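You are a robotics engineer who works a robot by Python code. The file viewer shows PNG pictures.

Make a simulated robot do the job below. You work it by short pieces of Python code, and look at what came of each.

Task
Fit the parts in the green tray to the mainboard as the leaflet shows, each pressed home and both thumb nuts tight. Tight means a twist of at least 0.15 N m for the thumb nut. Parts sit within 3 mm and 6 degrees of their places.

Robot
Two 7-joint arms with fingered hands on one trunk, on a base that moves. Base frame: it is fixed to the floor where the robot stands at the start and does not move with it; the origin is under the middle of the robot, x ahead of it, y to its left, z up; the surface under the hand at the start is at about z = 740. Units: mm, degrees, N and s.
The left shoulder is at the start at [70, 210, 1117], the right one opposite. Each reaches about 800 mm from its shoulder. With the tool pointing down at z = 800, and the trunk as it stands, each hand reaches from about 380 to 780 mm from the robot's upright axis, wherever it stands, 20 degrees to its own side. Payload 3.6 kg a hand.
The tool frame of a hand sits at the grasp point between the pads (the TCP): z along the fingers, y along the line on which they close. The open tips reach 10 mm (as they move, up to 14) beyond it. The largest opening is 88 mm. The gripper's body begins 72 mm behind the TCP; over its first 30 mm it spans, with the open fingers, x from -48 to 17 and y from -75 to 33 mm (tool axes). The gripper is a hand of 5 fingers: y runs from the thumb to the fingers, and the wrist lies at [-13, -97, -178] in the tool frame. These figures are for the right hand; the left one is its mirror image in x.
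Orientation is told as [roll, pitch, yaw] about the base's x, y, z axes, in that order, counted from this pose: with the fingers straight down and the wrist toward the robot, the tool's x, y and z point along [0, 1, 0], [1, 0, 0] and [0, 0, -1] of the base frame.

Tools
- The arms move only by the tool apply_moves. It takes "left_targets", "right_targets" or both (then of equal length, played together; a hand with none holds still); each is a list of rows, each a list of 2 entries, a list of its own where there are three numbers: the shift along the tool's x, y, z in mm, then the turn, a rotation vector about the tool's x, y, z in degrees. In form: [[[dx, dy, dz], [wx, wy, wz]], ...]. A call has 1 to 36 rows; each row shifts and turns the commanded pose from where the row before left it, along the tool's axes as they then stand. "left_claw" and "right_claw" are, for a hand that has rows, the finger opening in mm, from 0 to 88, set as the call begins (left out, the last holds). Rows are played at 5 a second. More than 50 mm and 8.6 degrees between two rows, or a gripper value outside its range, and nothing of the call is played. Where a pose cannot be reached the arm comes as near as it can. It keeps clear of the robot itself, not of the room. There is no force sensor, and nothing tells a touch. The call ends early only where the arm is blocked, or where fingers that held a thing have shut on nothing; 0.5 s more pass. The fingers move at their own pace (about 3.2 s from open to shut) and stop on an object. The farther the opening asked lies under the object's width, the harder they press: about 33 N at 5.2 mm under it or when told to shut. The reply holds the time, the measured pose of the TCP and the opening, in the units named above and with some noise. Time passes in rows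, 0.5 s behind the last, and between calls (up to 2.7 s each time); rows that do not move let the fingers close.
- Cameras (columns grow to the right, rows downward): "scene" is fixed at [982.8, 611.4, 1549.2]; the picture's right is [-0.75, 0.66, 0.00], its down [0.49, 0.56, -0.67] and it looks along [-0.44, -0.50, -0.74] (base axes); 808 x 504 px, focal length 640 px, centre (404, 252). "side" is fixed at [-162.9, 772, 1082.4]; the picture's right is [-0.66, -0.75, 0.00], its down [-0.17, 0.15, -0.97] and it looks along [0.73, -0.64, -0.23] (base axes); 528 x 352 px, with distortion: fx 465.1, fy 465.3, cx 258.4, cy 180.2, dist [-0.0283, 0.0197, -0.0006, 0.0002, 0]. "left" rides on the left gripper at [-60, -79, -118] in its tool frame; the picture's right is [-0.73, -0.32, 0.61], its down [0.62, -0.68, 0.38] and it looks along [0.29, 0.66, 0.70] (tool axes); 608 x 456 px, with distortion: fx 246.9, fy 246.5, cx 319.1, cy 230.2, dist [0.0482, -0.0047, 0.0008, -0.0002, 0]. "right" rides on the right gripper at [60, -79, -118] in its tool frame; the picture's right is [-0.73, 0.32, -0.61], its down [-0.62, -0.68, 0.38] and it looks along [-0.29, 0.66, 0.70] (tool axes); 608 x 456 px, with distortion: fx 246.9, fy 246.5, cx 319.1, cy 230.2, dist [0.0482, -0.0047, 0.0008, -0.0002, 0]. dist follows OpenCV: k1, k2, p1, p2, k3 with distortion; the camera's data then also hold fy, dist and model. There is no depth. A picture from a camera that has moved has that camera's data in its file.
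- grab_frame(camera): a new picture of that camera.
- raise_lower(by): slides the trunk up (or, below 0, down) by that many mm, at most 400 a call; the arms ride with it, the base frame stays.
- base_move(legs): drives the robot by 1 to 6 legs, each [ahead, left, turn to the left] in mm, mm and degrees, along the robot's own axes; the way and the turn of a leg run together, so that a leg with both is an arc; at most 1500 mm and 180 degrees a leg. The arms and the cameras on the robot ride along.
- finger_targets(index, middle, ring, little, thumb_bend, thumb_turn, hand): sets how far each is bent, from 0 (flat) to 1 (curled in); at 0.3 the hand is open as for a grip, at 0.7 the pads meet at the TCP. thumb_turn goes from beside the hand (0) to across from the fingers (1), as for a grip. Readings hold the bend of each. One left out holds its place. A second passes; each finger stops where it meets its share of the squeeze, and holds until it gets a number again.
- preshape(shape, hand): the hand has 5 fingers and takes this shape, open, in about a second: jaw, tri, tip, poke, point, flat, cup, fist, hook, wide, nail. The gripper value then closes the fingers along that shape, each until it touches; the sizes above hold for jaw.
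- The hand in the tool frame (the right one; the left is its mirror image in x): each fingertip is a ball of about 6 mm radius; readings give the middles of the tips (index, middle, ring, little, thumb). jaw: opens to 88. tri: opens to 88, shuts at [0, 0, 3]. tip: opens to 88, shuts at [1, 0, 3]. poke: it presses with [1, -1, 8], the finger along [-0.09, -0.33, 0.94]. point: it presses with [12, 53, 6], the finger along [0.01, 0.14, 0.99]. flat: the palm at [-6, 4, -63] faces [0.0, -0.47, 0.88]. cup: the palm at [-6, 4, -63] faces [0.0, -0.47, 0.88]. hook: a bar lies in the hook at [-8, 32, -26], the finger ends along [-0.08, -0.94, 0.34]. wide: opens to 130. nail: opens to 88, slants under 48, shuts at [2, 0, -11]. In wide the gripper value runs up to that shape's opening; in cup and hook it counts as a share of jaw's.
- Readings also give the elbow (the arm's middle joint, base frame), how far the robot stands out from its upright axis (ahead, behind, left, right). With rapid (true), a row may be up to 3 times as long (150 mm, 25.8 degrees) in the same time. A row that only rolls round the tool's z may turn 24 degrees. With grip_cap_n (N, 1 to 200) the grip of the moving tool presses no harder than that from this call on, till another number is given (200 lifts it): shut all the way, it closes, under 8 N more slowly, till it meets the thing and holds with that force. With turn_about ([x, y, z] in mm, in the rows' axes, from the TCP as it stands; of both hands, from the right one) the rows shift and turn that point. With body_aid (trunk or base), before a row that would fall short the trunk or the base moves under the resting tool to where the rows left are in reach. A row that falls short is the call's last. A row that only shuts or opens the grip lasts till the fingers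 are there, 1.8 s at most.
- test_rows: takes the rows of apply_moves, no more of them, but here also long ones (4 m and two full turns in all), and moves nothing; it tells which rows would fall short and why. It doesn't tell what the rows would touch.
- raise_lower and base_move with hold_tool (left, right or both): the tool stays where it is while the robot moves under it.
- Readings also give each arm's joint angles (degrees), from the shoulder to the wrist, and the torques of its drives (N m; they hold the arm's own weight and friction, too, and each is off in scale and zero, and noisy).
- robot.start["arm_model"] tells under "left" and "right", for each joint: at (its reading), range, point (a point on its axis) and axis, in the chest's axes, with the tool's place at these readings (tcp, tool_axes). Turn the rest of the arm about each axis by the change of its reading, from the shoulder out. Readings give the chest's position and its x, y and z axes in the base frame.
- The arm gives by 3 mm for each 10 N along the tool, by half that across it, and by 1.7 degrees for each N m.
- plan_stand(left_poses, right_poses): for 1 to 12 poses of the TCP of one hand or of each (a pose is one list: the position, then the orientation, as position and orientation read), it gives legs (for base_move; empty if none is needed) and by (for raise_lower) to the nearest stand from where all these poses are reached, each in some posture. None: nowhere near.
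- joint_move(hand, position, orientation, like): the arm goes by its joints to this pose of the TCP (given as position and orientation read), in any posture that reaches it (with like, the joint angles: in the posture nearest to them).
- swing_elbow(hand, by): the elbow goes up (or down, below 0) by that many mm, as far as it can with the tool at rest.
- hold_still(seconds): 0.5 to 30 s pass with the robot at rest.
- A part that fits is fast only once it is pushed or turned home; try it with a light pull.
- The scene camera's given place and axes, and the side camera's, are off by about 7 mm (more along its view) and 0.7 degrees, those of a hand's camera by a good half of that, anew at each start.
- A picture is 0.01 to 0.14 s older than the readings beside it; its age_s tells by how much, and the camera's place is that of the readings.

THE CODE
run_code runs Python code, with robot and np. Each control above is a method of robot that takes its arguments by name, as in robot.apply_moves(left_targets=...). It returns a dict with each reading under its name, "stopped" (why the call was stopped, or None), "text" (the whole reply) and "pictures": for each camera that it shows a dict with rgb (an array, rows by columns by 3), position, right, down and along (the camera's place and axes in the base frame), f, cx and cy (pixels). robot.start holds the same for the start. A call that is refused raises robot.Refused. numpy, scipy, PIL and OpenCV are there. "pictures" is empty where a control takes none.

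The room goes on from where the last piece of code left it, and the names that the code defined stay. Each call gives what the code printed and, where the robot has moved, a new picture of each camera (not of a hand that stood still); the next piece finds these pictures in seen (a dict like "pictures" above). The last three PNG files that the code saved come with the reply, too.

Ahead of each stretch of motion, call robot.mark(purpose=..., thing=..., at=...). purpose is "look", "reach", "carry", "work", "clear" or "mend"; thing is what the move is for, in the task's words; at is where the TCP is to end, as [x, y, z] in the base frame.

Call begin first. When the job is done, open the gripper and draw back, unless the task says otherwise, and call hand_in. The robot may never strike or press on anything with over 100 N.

Request:
begin()

```text
The code runs in /workdir/runs/start0.
t: 0.0
left_position: [387.2, 395.6, 1041.8]
left_orientation: [0.0, 0.1, -0.1]
left_finger_gap: 87.7
left_shape: jaw
left_bend: [0.3, 0.3, 0.3, 0.3, 0.3, 0.97]
left_fingertips: [[-4.1, 49.3, 1.8], [9.4, 49.6, 2.7], [23.1, 50.3, -0.1], [35.7, 48.4, -16.3], [-0.5, -50.4, 1.0]]
left_joint angles: [-58.4, 79.2, 84.7, 128.5, 84.1, -81.0, 28.1]
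left_joint torques: [3.76, 5.22, 4.91, -1.17, -0.2, 0.43, 0.04]
left_elbow: [42.9, 517.2, 1099.6]
right_position: [560.7, 39.8, 996.8]
right_orientation: [-0.2, 0.0, 0.0]
right_finger_gap: 87.7
right_shape: jaw
right_bend: [0.3, 0.3, 0.3, 0.3, 0.3, 0.97]
right_fingertips: [[4.8, 49.1, 1.9], [-9.0, 49.8, 3.2], [-23.1, 49.7, 0.6], [-36.1, 48.3, -15.8], [-0.2, -49.9, 0.9]]
right_joint angles: [102.2, 13.3, -94.5, 91.3, -114.7, 80.8, -98.9]
right_joint torques: [21.52, -0.76, 8.11, -1.67, -0.89, -0.09, 0.19]
right_elbow: [371.9, -252.4, 1180.7]
trunk travel left (down, up): [-653.0, 287.0]
robot x, y, heading: [0.4, -1.1, 0.1]
stands out: [624.0, 267.0, 583.0, 309.0]
chest position: [2.2, 1.1, 1117.0]
chest axes: [[1.0, 0.0, -0.0023], [0.0, 1.0, -0.0016], [0.0023, 0.0016, 1.0]]
at 0 s; pictures: scene, right, left, side
```

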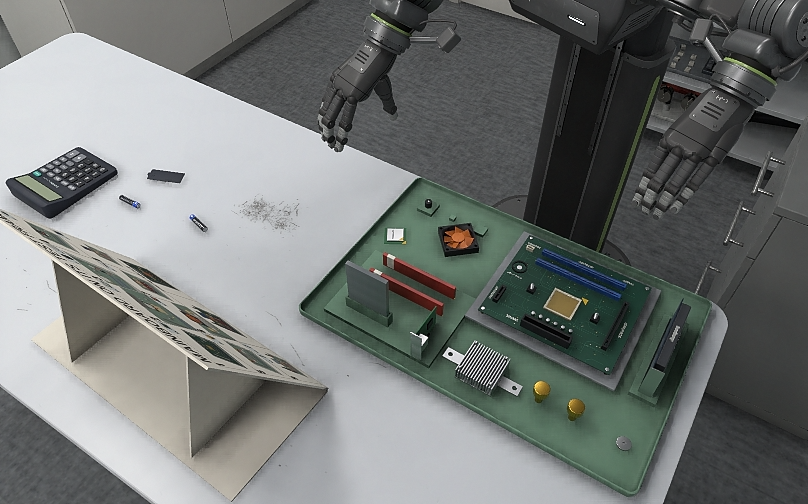

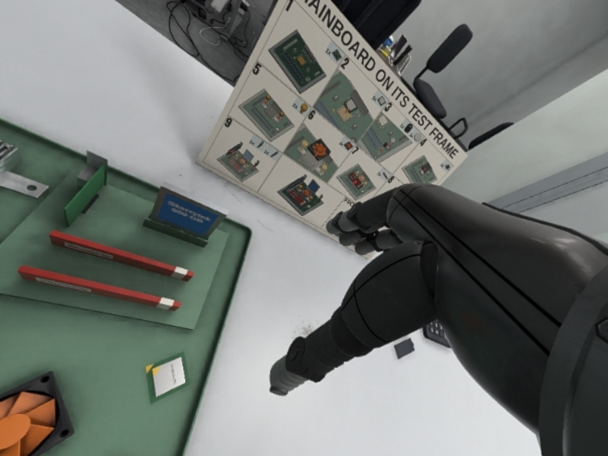

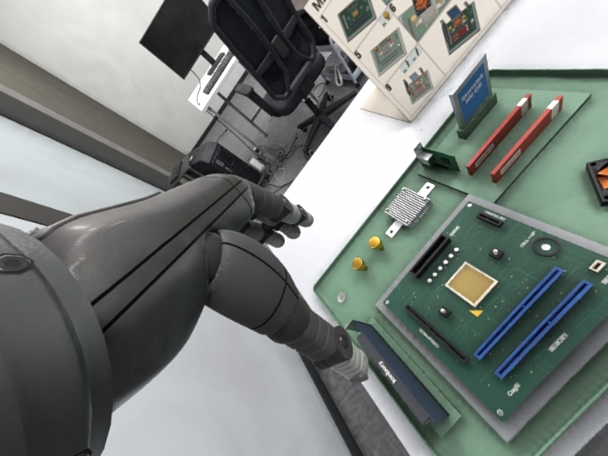

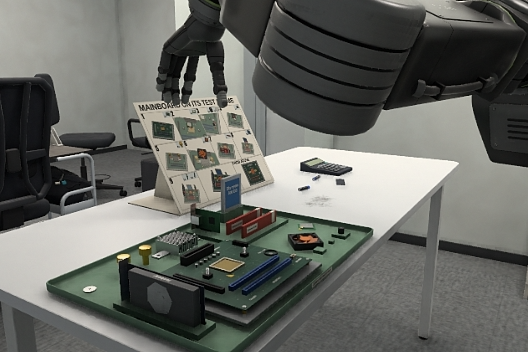

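```python
import numpy as np, cv2, os, json
from PIL import Image
print(os.getcwd())
S=robot.start
print(S.keys())
for k,v in S['pictures'].items():
    print(k,{a:(b if a!='rgb' else b.shape) for a,b in v.items()})
    Image.fromarray(v['rgb']).save(f's_{k}.png')
print(S['arm_model'])
def crop(img,box,sc,name):
    x0,y0,x1,y1=box
    c=img[y0:y1,x0:x1]
    c=cv2.resize(c,None,fx=sc,fy=sc,interpolation=cv2.INTER_CUBIC)
    Image.fromarray(c).save(name)
crop(S['pictures']['scene']['rgb'],(290,160,740,504),3,'a.png')
crop(S['pictures']['right']['rgb'],(190,0,480,260),4,'b.png')
crop(S['pictures']['side']['rgb'],(30,80,400,352),4,'c.png')
```

```text
/workdir/runs/start0
dict_keys(['stopped', 'text', 't', 'left_position', 'left_orientation', 'left_finger_gap', 'left_shape', 'left_bend', 'left_fingertips', 'left_joint angles', 'left_joint torques', 'left_elbow', 'right_position', 'right_orientation', 'right_finger_gap', 'right_shape', 'right_bend', 'right_fingertips', 'right_joint angles', 'right_joint torques', 'right_elbow', 'trunk travel left (down, up)', 'robot x, y, heading', 'stands out', 'chest position', 'chest axes', 'pictures', 'arm_model'])
scene {'position': array([ 982.8,  611.4, 1549.2]), 'right': array([-0.7544,  0.6564,  0.    ]), 'down': array([ 0.488 ,  0.5609, -0.6688]), 'along': array([-0.439 , -0.5046, -0.7434]), 'f': 640.4, 'cx': 404.0, 'cy': 252.0, 'age_s': 0.108, 'rgb': (504, 808, 3)}
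right {'position': array([ 480.7,  100. , 1114.9]), 'right': array([ 0.3236, -0.7261,  0.6067]), 'down': array([-0.6814, -0.6237, -0.3831]), 'along': array([ 0.6566, -0.2894, -0.6966]), 'f': 246.9, 'cx': 319.1, 'cy': 230.2, 'fy': 246.5, 'dist': array([ 0.0482, -0.0047,  0.0008, -0.0002,  0.    ]), 'model': 'radial', 'age_s': 0.042, 'rgb': (456, 608, 3)}
left {'position': array([ 309.5,  336.5, 1160.3]), 'right': array([-0.3232, -0.7278, -0.605 ]), 'down': array([-0.6813,  0.6226, -0.385 ]), 'along': array([ 0.6568,  0.2877, -0.697 ]), 'f': 246.9, 'cx': 319.1, 'cy': 230.2, 'fy': 246.5, 'dist': array([ 0.0482, -0.0047,  0.0008, -0.0002,  0.    ]), 'model': 'radial', 'age_s': 0.055, 'rgb': (456, 608, 3)}
side {'position': array([-162.9,  772. , 1082.4]), 'right': array([-0.6612, -0.7502,  0.    ]), 'down': array([-0.1738,  0.1532, -0.9728]), 'along': array([ 0.7298, -0.6432, -0.2317]), 'f': 465.1, 'cx': 258.4, 'cy': 180.2, 'fy': 465.3, 'dist': array([-0.0283,  0.0197, -0.0006,  0.0002,  0.    ]), 'model': 'radial', 'age_s': 0.064, 'rgb': (352, 528, 3)}
{'left': {'at': [-58.44, 79.23, 84.71, 128.5, 84.12, -80.98, 28.09], 'range': [[-66.0, 170.0], [-23.0, 147.0], [-147.0, 147.0], [2.0, 144.0], [-164.0, 164.0], [-81.0, 81.0], [-172.0, 172.0]], 'point': [[67.4, 140.6, 0.5], [67.4, 208.5, 0.6], [52.8, 298.9, -8.3], [44.3, 515.3, -16.3], [130.1, 497.6, 26.8], [286.2, 405.2, 106.2], [319.5, 405.2, 62.4]], 'axis': [[0.0, -1.0, -0.0016], [0.5254, 0.0014, -0.8509], [0.159, -0.9825, 0.0966], [0.446, -0.0158, -0.8949], [-0.7883, 0.4665, -0.4012], [-0.3759, -0.8813, -0.2862], [-0.6047, -0.0008, 0.7965]], 'slides': [False, False, False, False, False, False, False], 'tcp': [383.7, 392.8, -71.3], 'tool_axes': [[0.001, 1.0, 0.0017], [1.0, -0.001, 0.0036], [0.0036, 0.0017, -1.0]]}, 'right':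 {'at': [102.24, 13.26, -94.55, 91.33, -114.74, 80.85, -98.94], 'range': [[-66.0, 170.0], [-23.0, 147.0], [-147.0, 147.0], [2.0, 144.0], [-164.0, 164.0], [-81.0, 81.0], [-172.0, 172.0]], 'point': [[67.4, -144.1, 0.1], [67.4, -212.1, 0.0], [154.9, -233.2, 19.1], [366.1, -254.3, 63.0], [414.3, -169.4, 66.1], [457.5, 23.8, 59.8], [490.7, 23.9, 16.0]], 'axis': [[0.0, -1.0, -0.0016], [0.2142, 0.0016, -0.9768], [0.9508, -0.2297, 0.2081], [-0.1957, 0.0756, 0.9777], [0.2181, 0.9754, -0.0318], [-0.7864, 0.1564, -0.5976], [0.6052, 0.0018, -0.796]], 'slides': [False, False, False, False, False, False, False], 'tcp': [555.1, 36.7, -117.6], 'tool_axes': [[-0.0003, 1.0, 0.002], [1.0, 0.0003, 0.0043], [0.0043, 0.002, -1.0]]}}
at 0 s; pictures: a.png, b.png, c.png
```

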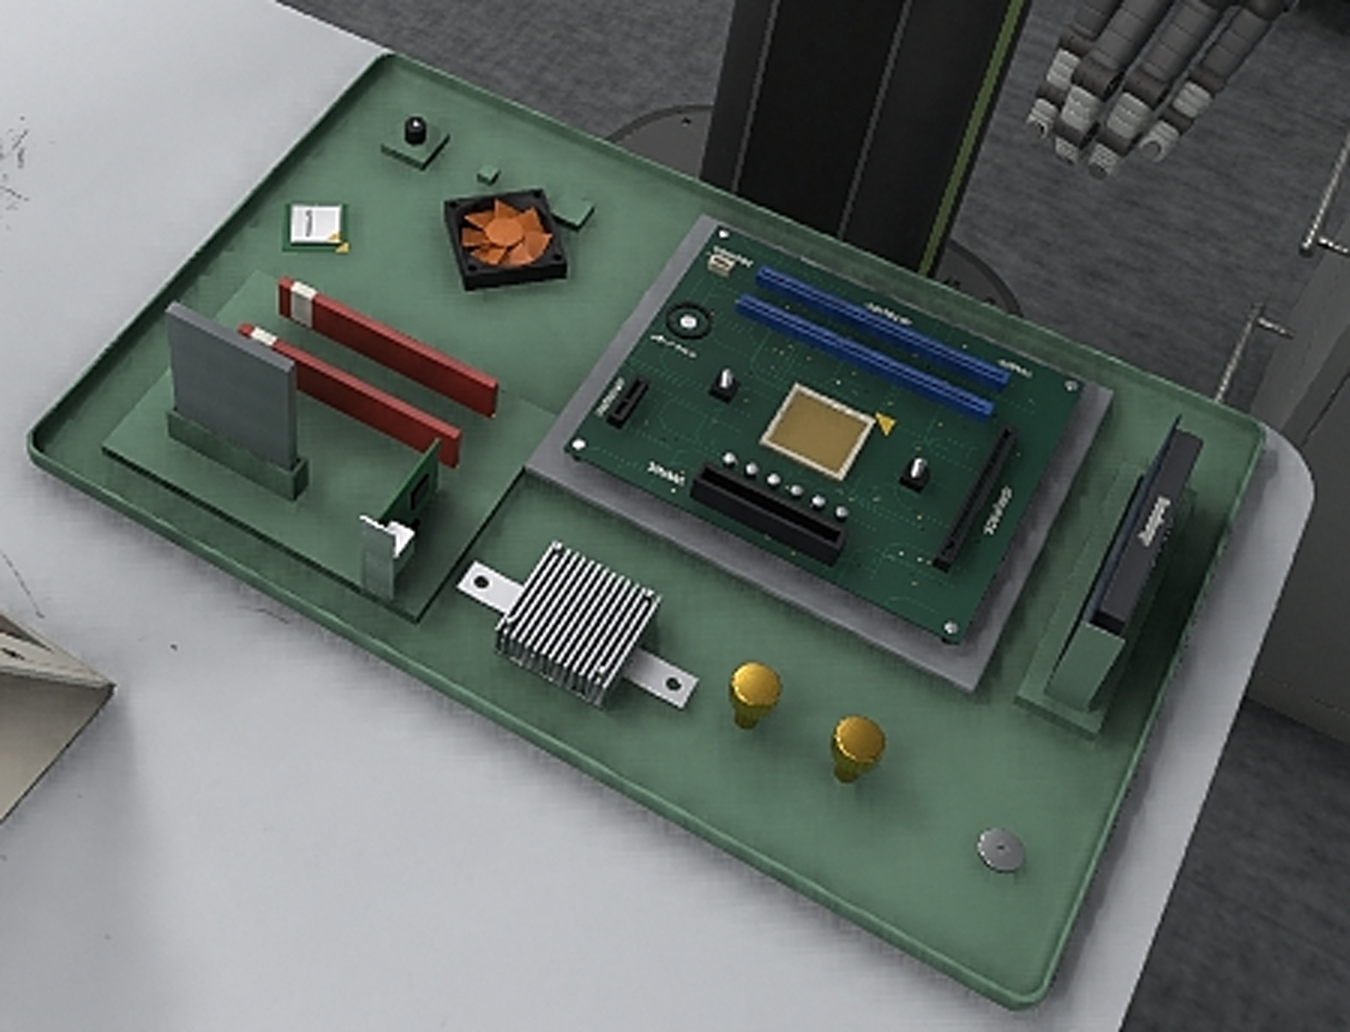

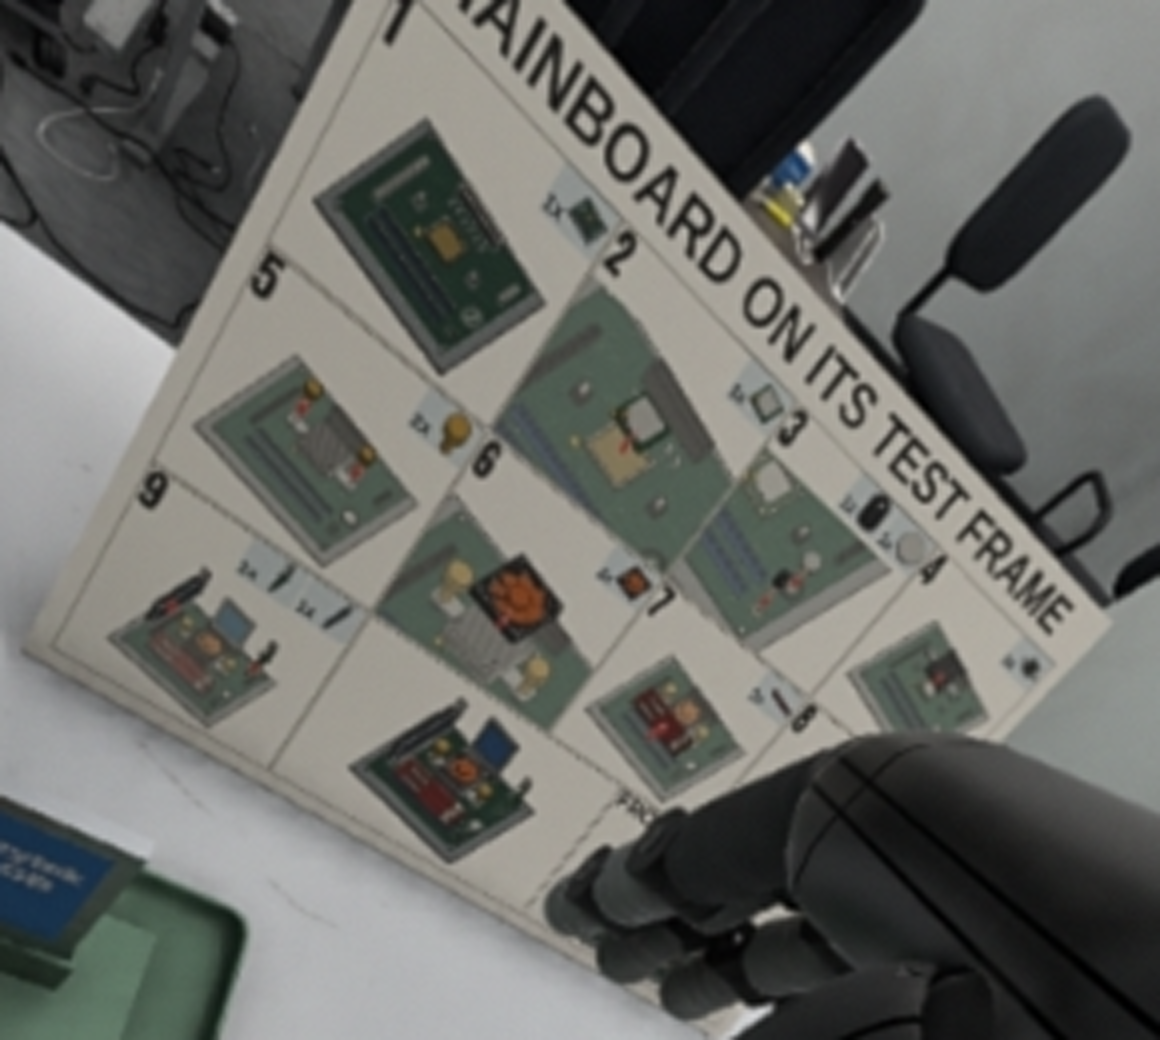

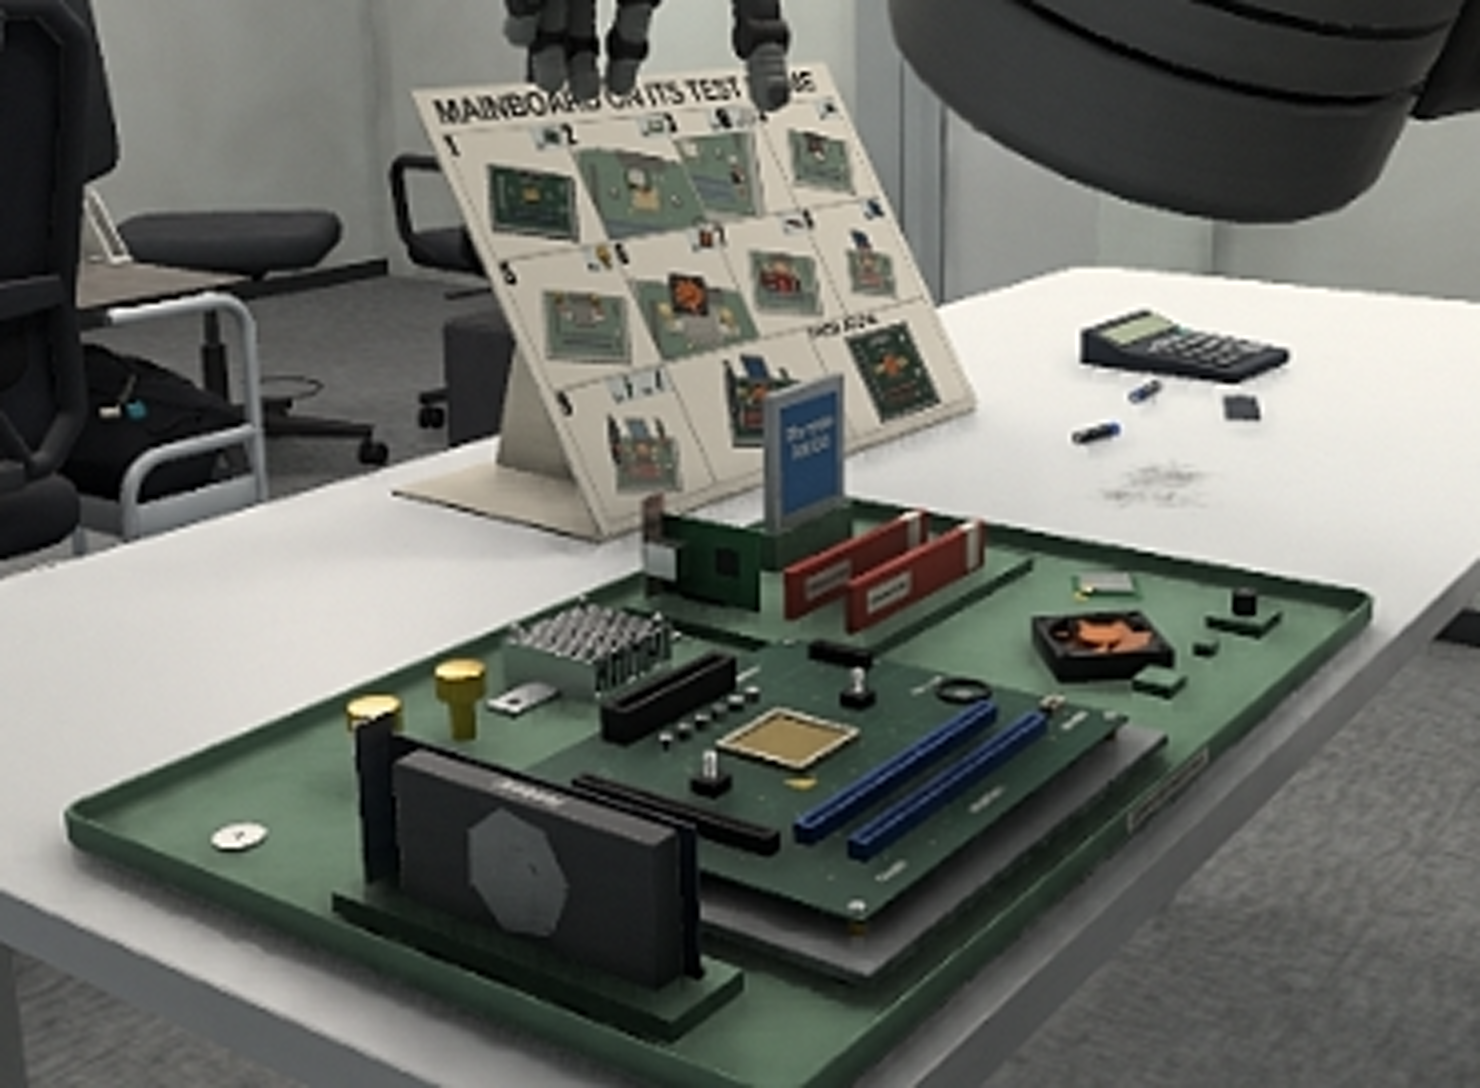

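```python
import time
from scipy.spatial.transform import Rotation as Rot
def grab(cam,n=1):
    ims=[];ps=[]
    for i in range(n):
        r=robot.grab_frame(camera=cam)
        p=r['pictures'][cam]; ims.append(p['rgb'].astype(np.float32)); ps.append(p)
    q=dict(ps[-1]); q['rgb']=np.clip(np.mean(ims,0),0,255).astype(np.uint8); q['f32']=np.mean(ims,0)
    for k in ['position','right','down','along']:
        q[k]=np.mean([p[k] for p in ps],0)
    q['_r']={k:v for k,v in r.items() if k!='pictures'}
    q['_ims']=ims
    q['_ps']=[{k:v for k,v in p.items() if k!='rgb'} for p in ps]
    return q
t0=time.time()
P0={c:grab(c,8) for c in ['scene','side','left','right']}
print(time.time()-t0)
print(P0['right']['_r'])
for c in P0:
    ims=P0[c]['_ims']
    print(c,np.std(ims,0).mean(),[p['position'] for p in P0[c]['_ps'][:4]])
crop(P0['scene']['rgb'],(290,160,740,504),3,'a.png')
crop(P0['right']['rgb'],(190,0,480,260),4,'b.png')
crop(P0['left']['rgb'],(300,0,608,456),3,'c.png')
```

```text
17.35420298576355
{'stopped': None, 'text': 'taken', 'taken': ''}
scene 0.71705747 [array([ 982.8,  611.4, 1549.2]), array([ 982.8,  611.4, 1549.2]), array([ 982.8,  611.4, 1549.2]), array([ 982.8,  611.4, 1549.2])]
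side 0.6902325 [array([-162.9,  772. , 1082.4]), array([-162.9,  772. , 1082.4]), array([-162.9,  772. , 1082.4]), array([-162.9,  772. , 1082.4])]
left 8.195366 [array([ 309.5,  336.5, 1160.3]), array([ 309.5,  336.5, 1160.3]), array([ 309.5,  336.5, 1160.3]), array([ 309.5,  336.5, 1160.3])]
right 4.8630557 [array([ 480.7,  100. , 1114.9]), array([ 480.7,  100. , 1114.9]), array([ 480.7,  100. , 1114.9]), array([ 480.7,  100. , 1114.9])]
at 0 s; pictures: a.png, b.png, c.png
```

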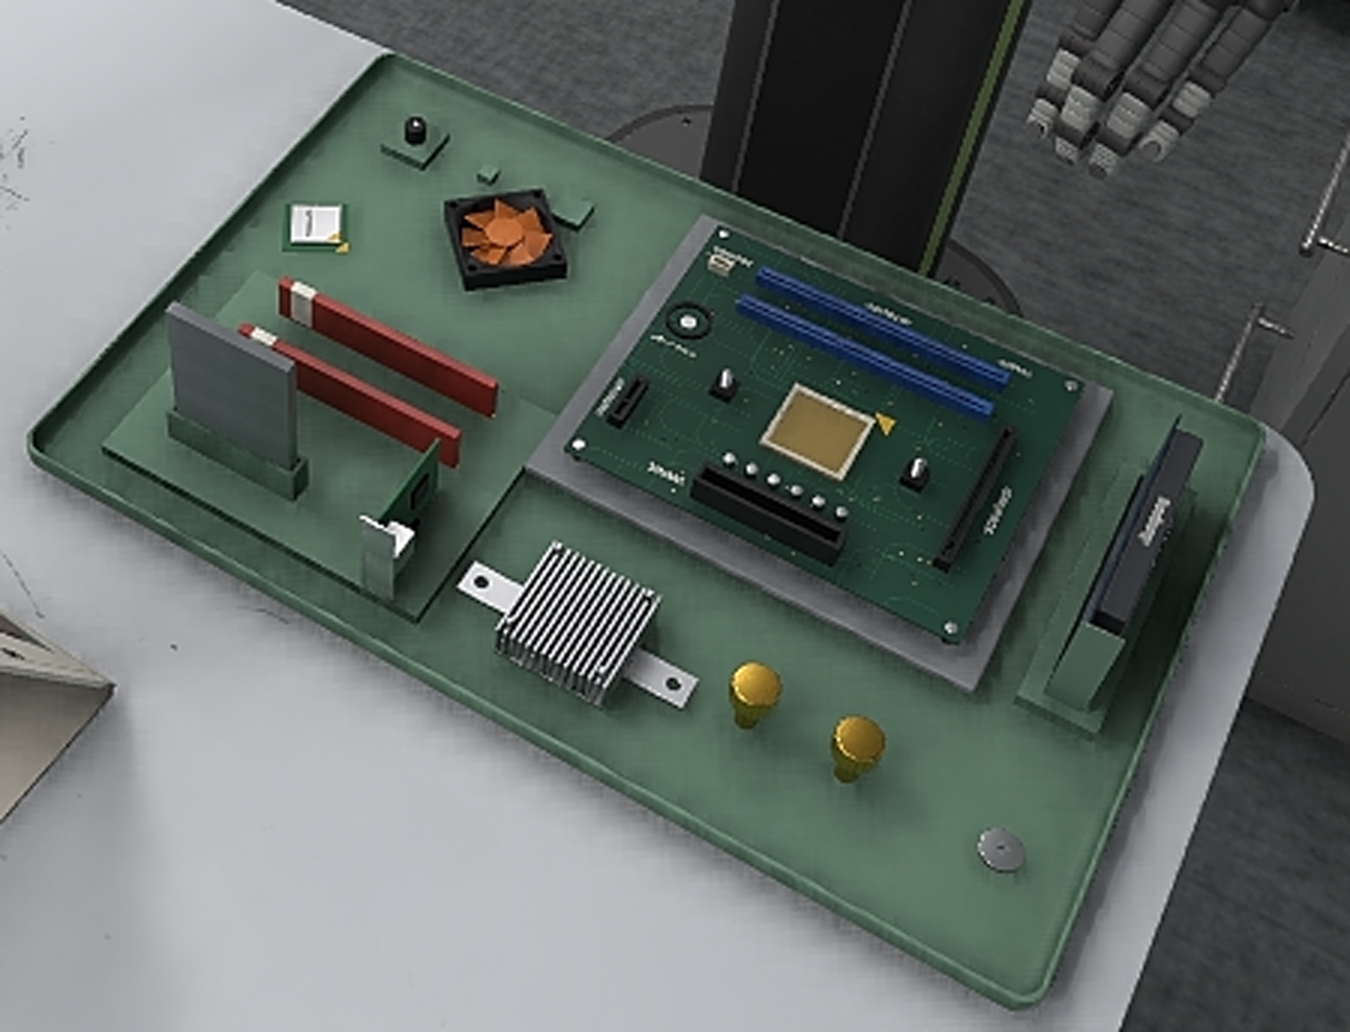

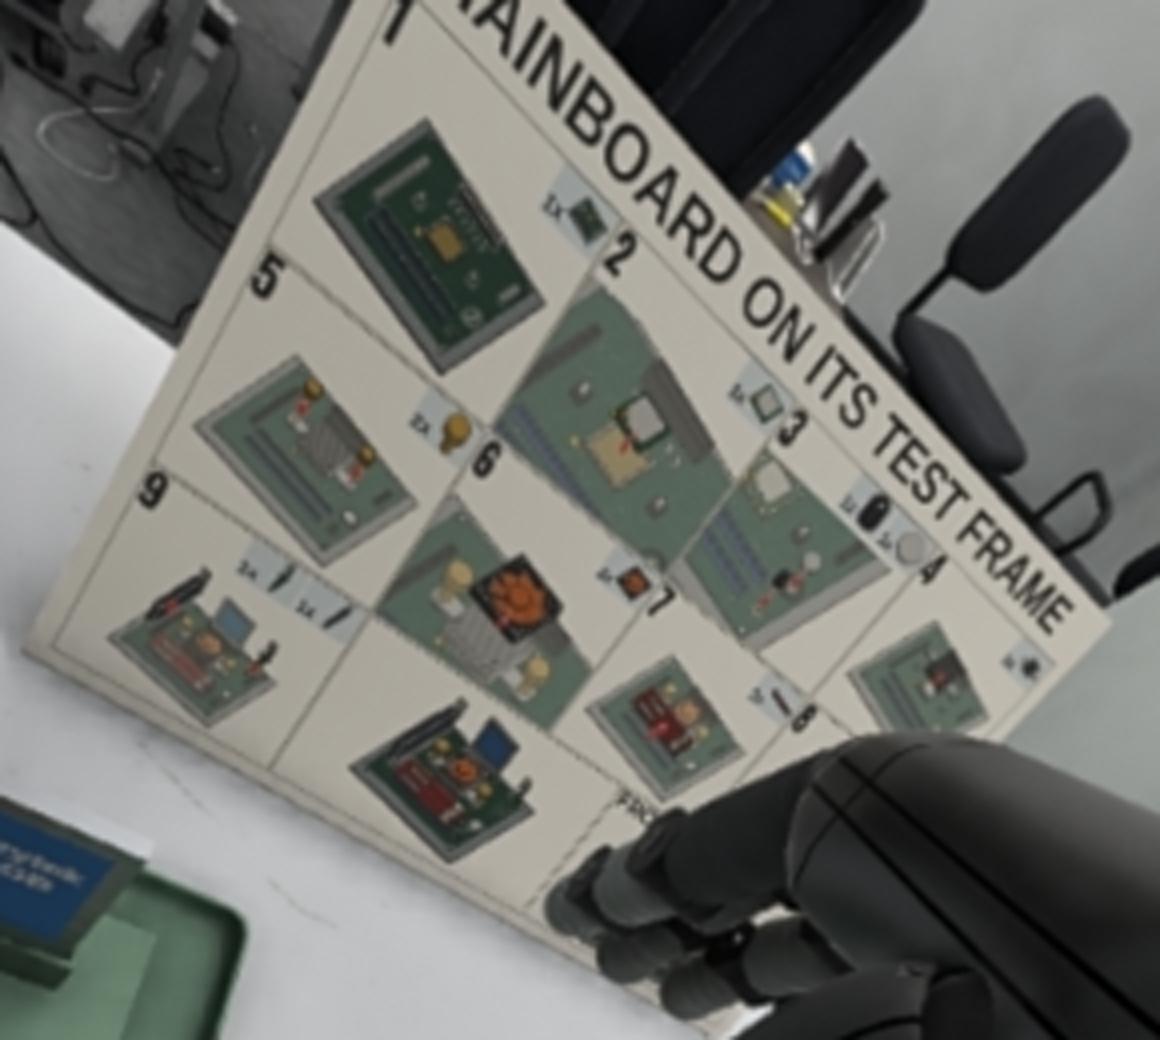

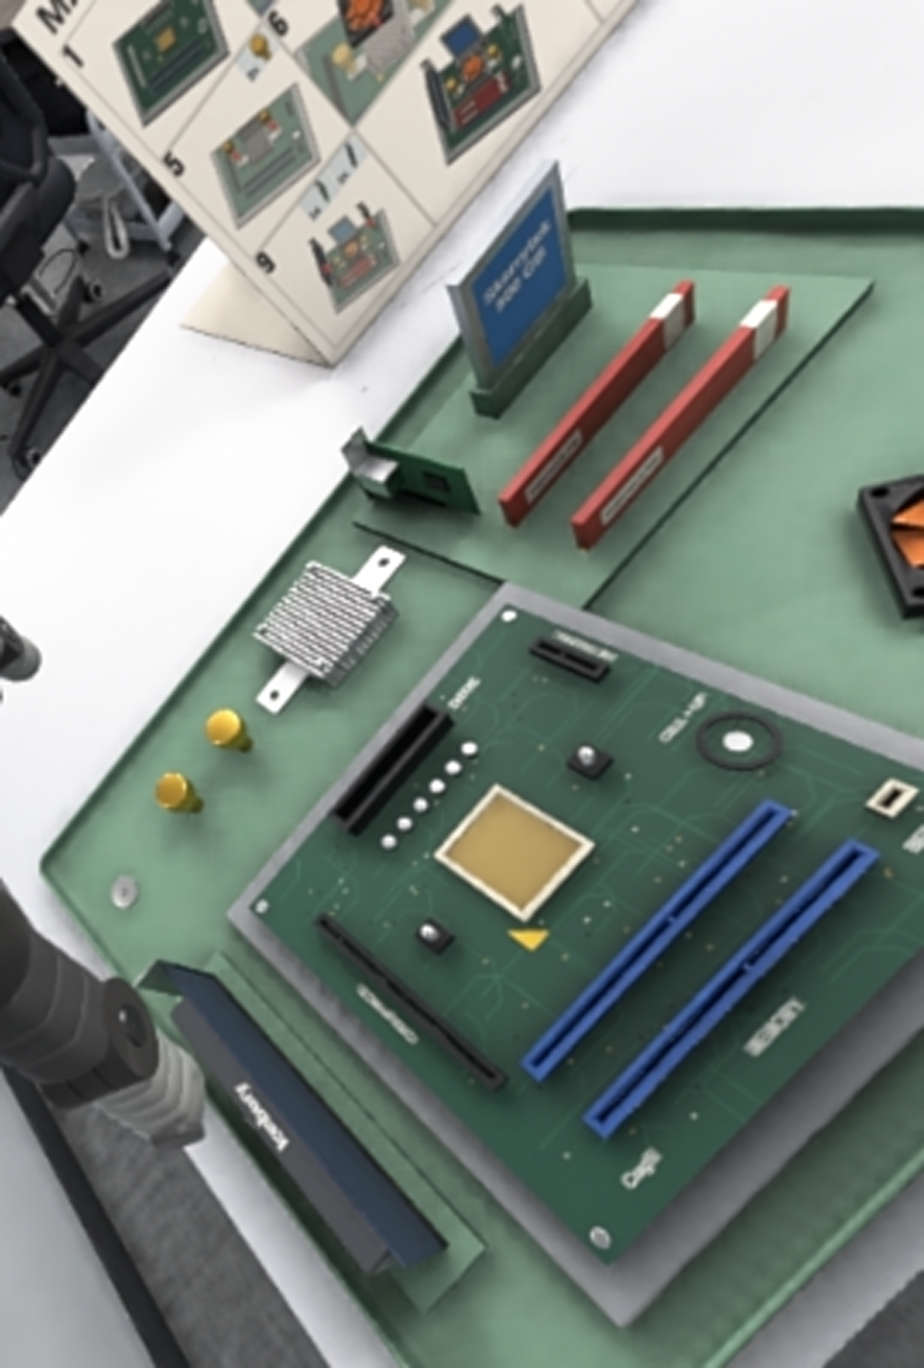

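```python
lib = r'''
import numpy as np, cv2, pickle, time
from PIL import Image, ImageDraw
from scipy.spatial.transform import Rotation as Rot
from scipy.optimize import least_squares
np.set_printoptions(precision=2,suppress=True,linewidth=160)
R0=np.array([[0,1,0],[1,0,0],[0,0,-1.]]).T
def Rof(o): return Rot.from_euler('xyz',o,degrees=True).as_matrix()@R0
def Oof(R): return Rot.from_matrix(R@R0.T).as_euler('xyz',degrees=True)
def rv(v): return Rot.from_rotvec(np.radians(v)).as_matrix()
def Rz(a): return rv([0,0,a])
def camR(c):
    M=np.array([c['right'],c['down'],c['along']]).T
    u,s,vt=np.linalg.svd(M); return u@vt
def proj(c,P):
    P=np.asarray(P,float); sh=P.shape[:-1]
    q=(P.reshape(-1,3)-c['position'])@camR(c)
    x=q[:,0]/q[:,2]; y=q[:,1]/q[:,2]
    if 'dist' in c:
        k1,k2,p1,p2,k3=c['dist']; r2=x*x+y*y; d=1+k1*r2+k2*r2*r2+k3*r2**3
        x,y=x*d+2*p1*x*y+p2*(r2+2*x*x), y*d+p1*(r2+2*y*y)+2*p2*x*y
    return np.stack([c['f']*x+c['cx'],c.get('fy',c['f'])*y+c['cy']],-1).reshape(sh+(2,))
def ray(c,uv):
    uv=np.asarray(uv,float); sh=uv.shape[:-1]; uv=uv.reshape(-1,2)
    x0=(uv[:,0]-c['cx'])/c['f']; y0=(uv[:,1]-c['cy'])/c.get('fy',c['f']); x,y=x0,y0
    if 'dist' in c:
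        k1,k2,p1,p2,k3=c['dist']
        for i in range(20):
            r2=x*x+y*y; d=1+k1*r2+k2*r2*r2+k3*r2**3
            x,y=(x0-2*p1*x*y-p2*(r2+2*x*x))/d,(y0-p1*(r2+2*y*y)-2*p2*x*y)/d
    v=np.stack([x,y,np.ones_like(x)],-1)@camR(c).T
    return (v/np.linalg.norm(v,axis=1,keepdims=True)).reshape(sh+(3,))
def onz(c,uv,z):
    d=ray(c,uv); return c['position']+d*((z-c['position'][2])/d[...,2:3])
def onplane(c,uv,p0,n):
    d=ray(c,uv); n=np.asarray(n,float); return c['position']+d*(((np.asarray(p0)-c['position'])@n)/(d@n))[...,None]
def tri(obs):
    A=np.zeros((3,3));b=np.zeros(3)
    for c,uv in obs:
        d=ray(c,uv); M=np.eye(3)-np.outer(d,d); A+=M; b+=M@c['position']
    p=np.linalg.solve(A,b)
    r=least_squares(lambda p:np.concatenate([proj(c,p)-uv for c,uv in obs]),p)
    return r.x,r.fun
def zoom(c,box,sc,name=None,pts=None,lines=None,grid=10,gamma=1.0):
    """pixel-centre convention: tick n is at the centre of pixel n"""
    img=c['rgb'] if isinstance(c,dict) else c
    x0,y0,x1,y1=[int(v) for v in box]
    M=np.array([[sc,0,(-x0+.5)*sc-.5],[0,sc,(-y0+.5)*sc-.5]],float)
    if gamma!=1: img=(255*(img/255.)**gamma).astype(np.uint8)
    o=cv2.warpAffine(img,M,(int((x1-x0)*sc),int((y1-y0)*sc)),flags=cv2.INTER_CUBIC)
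    T=lambda p:(M[:,:2]@np.asarray(p,float)+M[:,2])
    Ti=lambda p:tuple(int(round(v*16)) for v in np.clip(T(p),-1e4,1e4))
    if grid:
        for x in range(-(-x0//grid)*grid,x1,grid):
            X=int(round(T((x,0))[0])); cv2.line(o,(X,0),(X,6),(255,255,0),1)
            if (x//grid)%max(1,int(np.ceil(34/(grid*sc))))==0: cv2.putText(o,str(x),(X-12,18),0,.38,(255,0,255),1,cv2.LINE_AA)
            for y in range(-(-y0//grid)*grid,y1,grid):
                Y=int(round(T((0,y))[1])); o[max(Y-1,0):Y+1,max(X-1,0):X+1]=(255,0,255)
        for y in range(-(-y0//grid)*grid,y1,grid):
            Y=int(round(T((0,y))[1])); cv2.line(o,(0,Y),(6,Y),(255,255,0),1)
            if (y//grid)%max(1,int(np.ceil(20/(grid*sc))))==0: cv2.putText(o,str(y),(8,Y+4),0,.38,(255,0,255),1,cv2.LINE_AA)
    if pts is not None:
        for p in pts: cv2.circle(o,Ti(p),40,(255,0,0),1,cv2.LINE_AA,4)
    if lines is not None:
        for L in lines:
            col=(0,255,255)
            if isinstance(L,tuple): L,col=L
            for a,b in zip(L[:-1],L[1:]): cv2.line(o,Ti(a),Ti(b),col,1,cv2.LINE_AA,4)
    if name: Image.fromarray(o).save(name)
    return o
def mont(ims,name,cols=None):
    cols=cols or len(ims); rows=[ims[i:i+cols] for i in range(0,len(ims),cols)]
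    W=max(sum(i.shape[1]+4 for i in r) for r in rows); H=sum(max(i.shape[0] for i in r)+4 for r in rows)
    o=np.full((H,W,3),255,np.uint8); y=0
    for r in rows:
        x=0
        for i in r: o[y:y+i.shape[0],x:x+i.shape[1]]=i; x+=i.shape[1]+4
        y+=max(i.shape[0] for i in r)+4
    Image.fromarray(o).save(name); return None
def rect(c,o,ex,ey,w,h,s):
    """picture of plane o+u*ex+v*ey, u in 0..w, v in 0..h, s px per mm"""
    u,v=np.meshgrid(np.arange(int(w*s))/s,np.arange(int(h*s))/s)
    P=np.asarray(o,float)+u[...,None]*np.asarray(ex,float)+v[...,None]*np.asarray(ey,float)
    m=proj(c,P).astype(np.float32)
    return cv2.remap(c['rgb'],m[...,0],m[...,1],cv2.INTER_CUBIC)
def top(c,x0,x1,y0,y1,z,s,grid=10,name=None,pts=None,lines=None,gamma=1.0):
    """from above: up is +x, left is +y"""
    o=rect(c,[x1,y1,z],[0,-1,0],[-1,0,0],y1-y0,x1-x0,s).copy()
    if gamma!=1: o=(255*(o/255.)**gamma).astype(np.uint8)
    Ti=lambda p:(int(round((y1-p[1])*s*16)),int(round((x1-p[0])*s*16)))
    if grid:
        for y in range(int(np.ceil(y0/grid))*grid,int(y1),grid):
            X=int(round((y1-y)*s))
            if (y//grid)%max(1,int(np.ceil(34/(grid*s))))==0: cv2.putText(o,str(y),(X-12,12),0,.38,(255,0,255),1,cv2.LINE_AA)
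            for x in range(int(np.ceil(x0/grid))*grid,int(x1),grid):
                Y=int(round((x1-x)*s)); o[max(Y-1,0):Y+1,max(X-1,0):X+1]=(255,0,255)
        for x in range(int(np.ceil(x0/grid))*grid,int(x1),grid):
            if (x//grid)%max(1,int(np.ceil(20/(grid*s))))==0: cv2.putText(o,str(x),(2,int((x1-x)*s)+4),0,.38,(255,0,255),1,cv2.LINE_AA)
    if pts is not None:
        for p in pts: cv2.circle(o,Ti(p),40,(255,0,0),1,cv2.LINE_AA,4)
    if lines is not None:
        for L in lines:
            col=(0,255,255)
            if isinstance(L,tuple): L,col=L
            for a,b in zip(L[:-1],L[1:]): cv2.line(o,Ti(a),Ti(b),col,1,cv2.LINE_AA,4)
    if name: Image.fromarray(o).save(name)
    return o
'''
open('lib.py','w').write(lib); exec(lib)
mont([zoom(P0['scene'],(465,225,665,395),6)],'a.png')
mont([zoom(P0['left'],(375,190,608,445),4.5)],'b.png')
mont([zoom(P0['side'],(140,230,330,330),7)],'c.png')
```

```text
at 0 s; pictures: a.png, b.png, c.png
```

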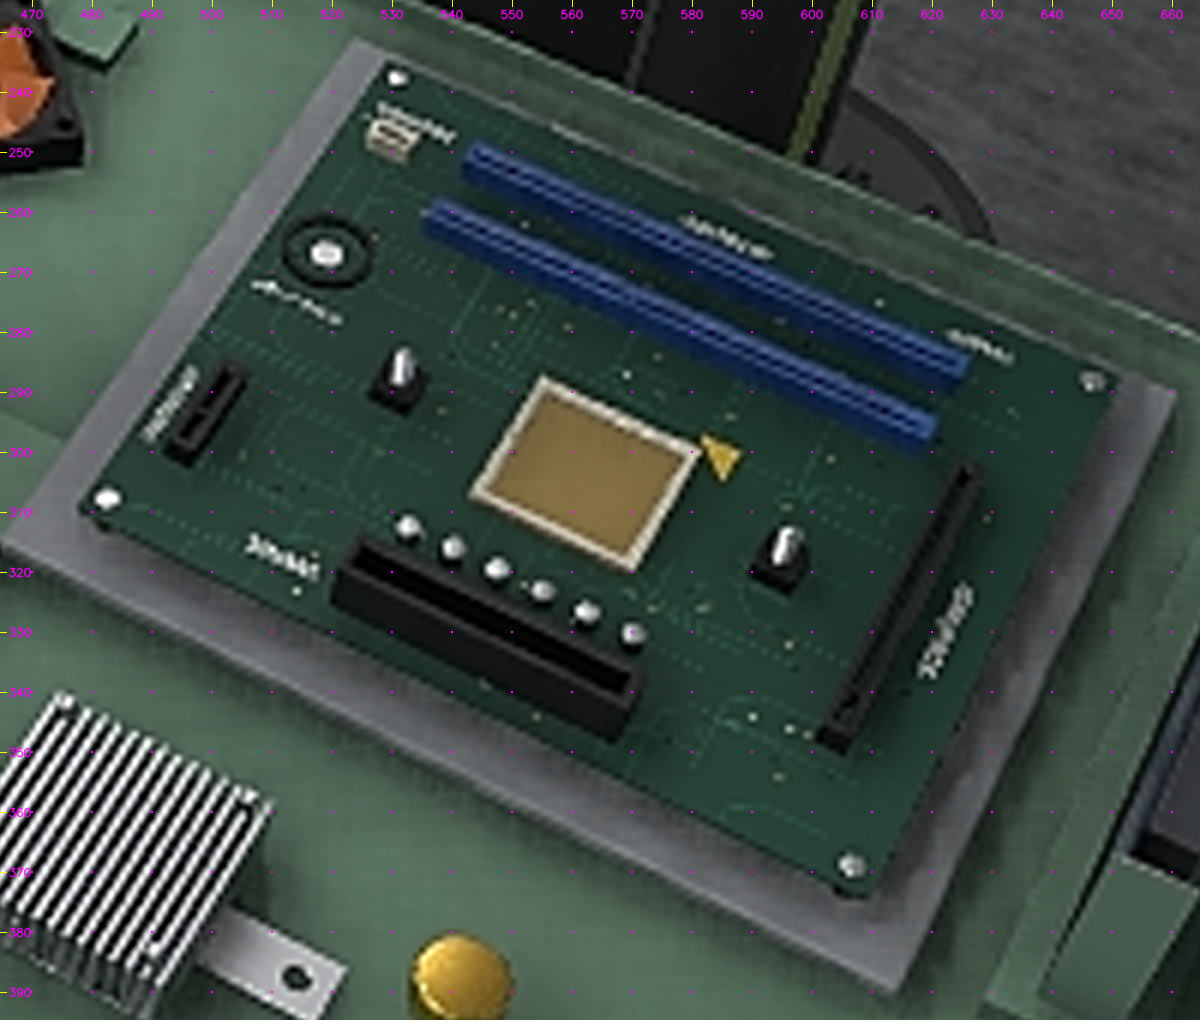

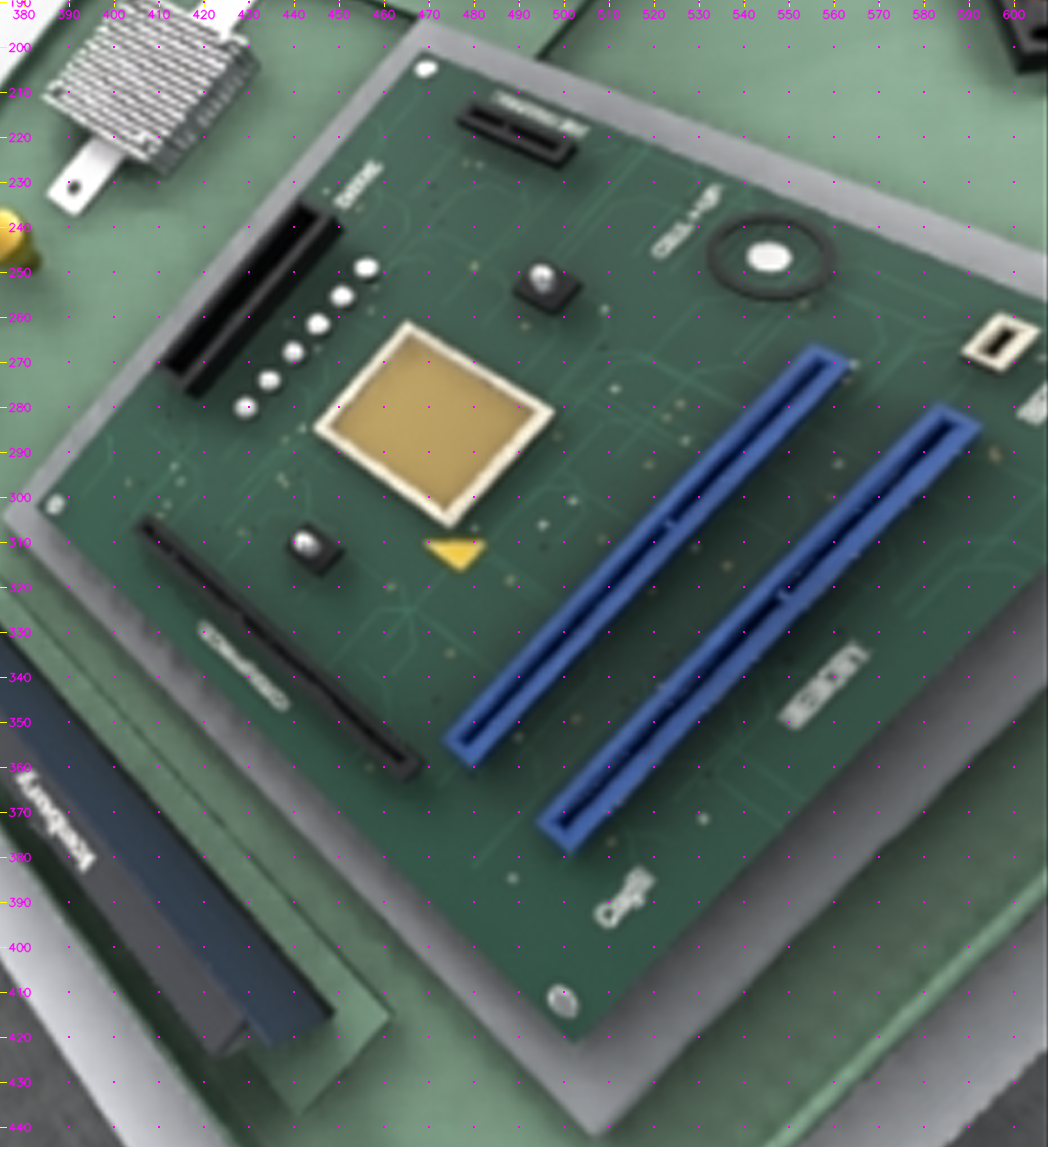

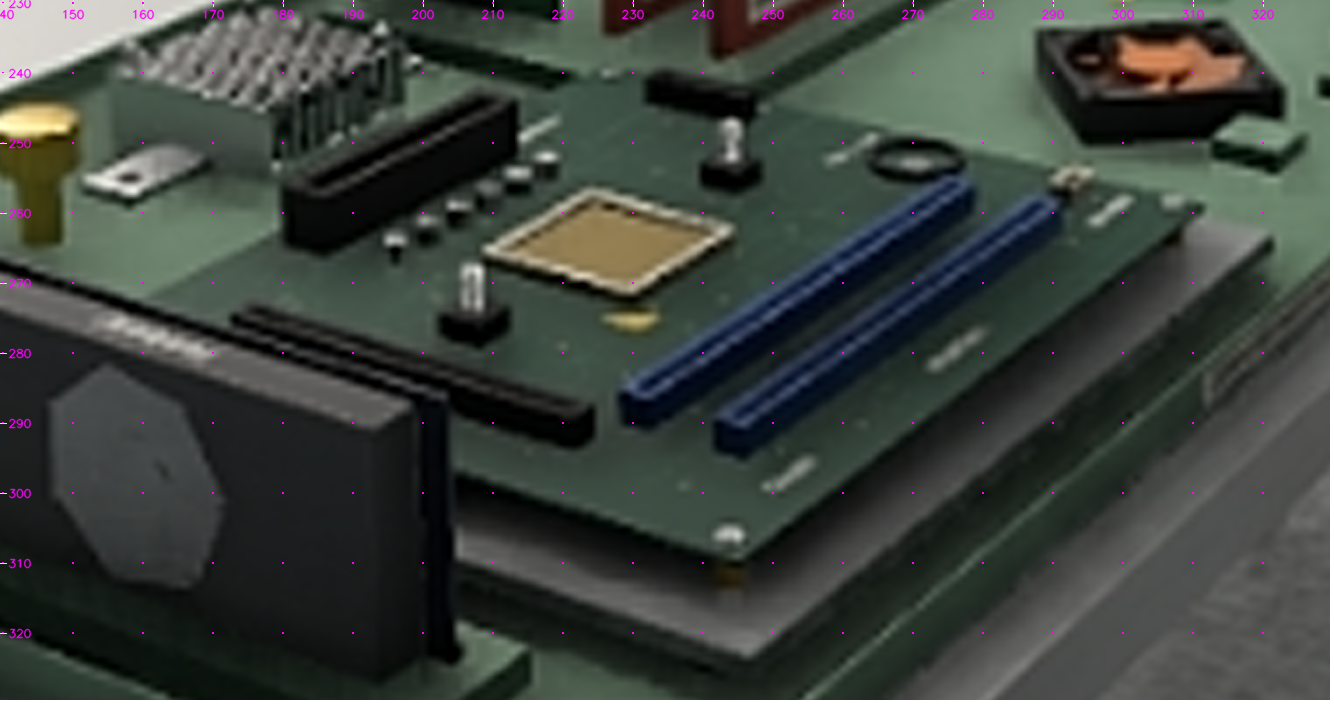

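```python
mont([zoom(P0['scene'],(315,180,500,375),6)],'a.png')
mont([zoom(P0['right'],(0,130,260,456),3.6)],'b.png')
mont([zoom(P0['left'],(380,45,608,240),5)],'c.png')
```

```text
at 0 s; pictures: a.png, b.png, c.png
```

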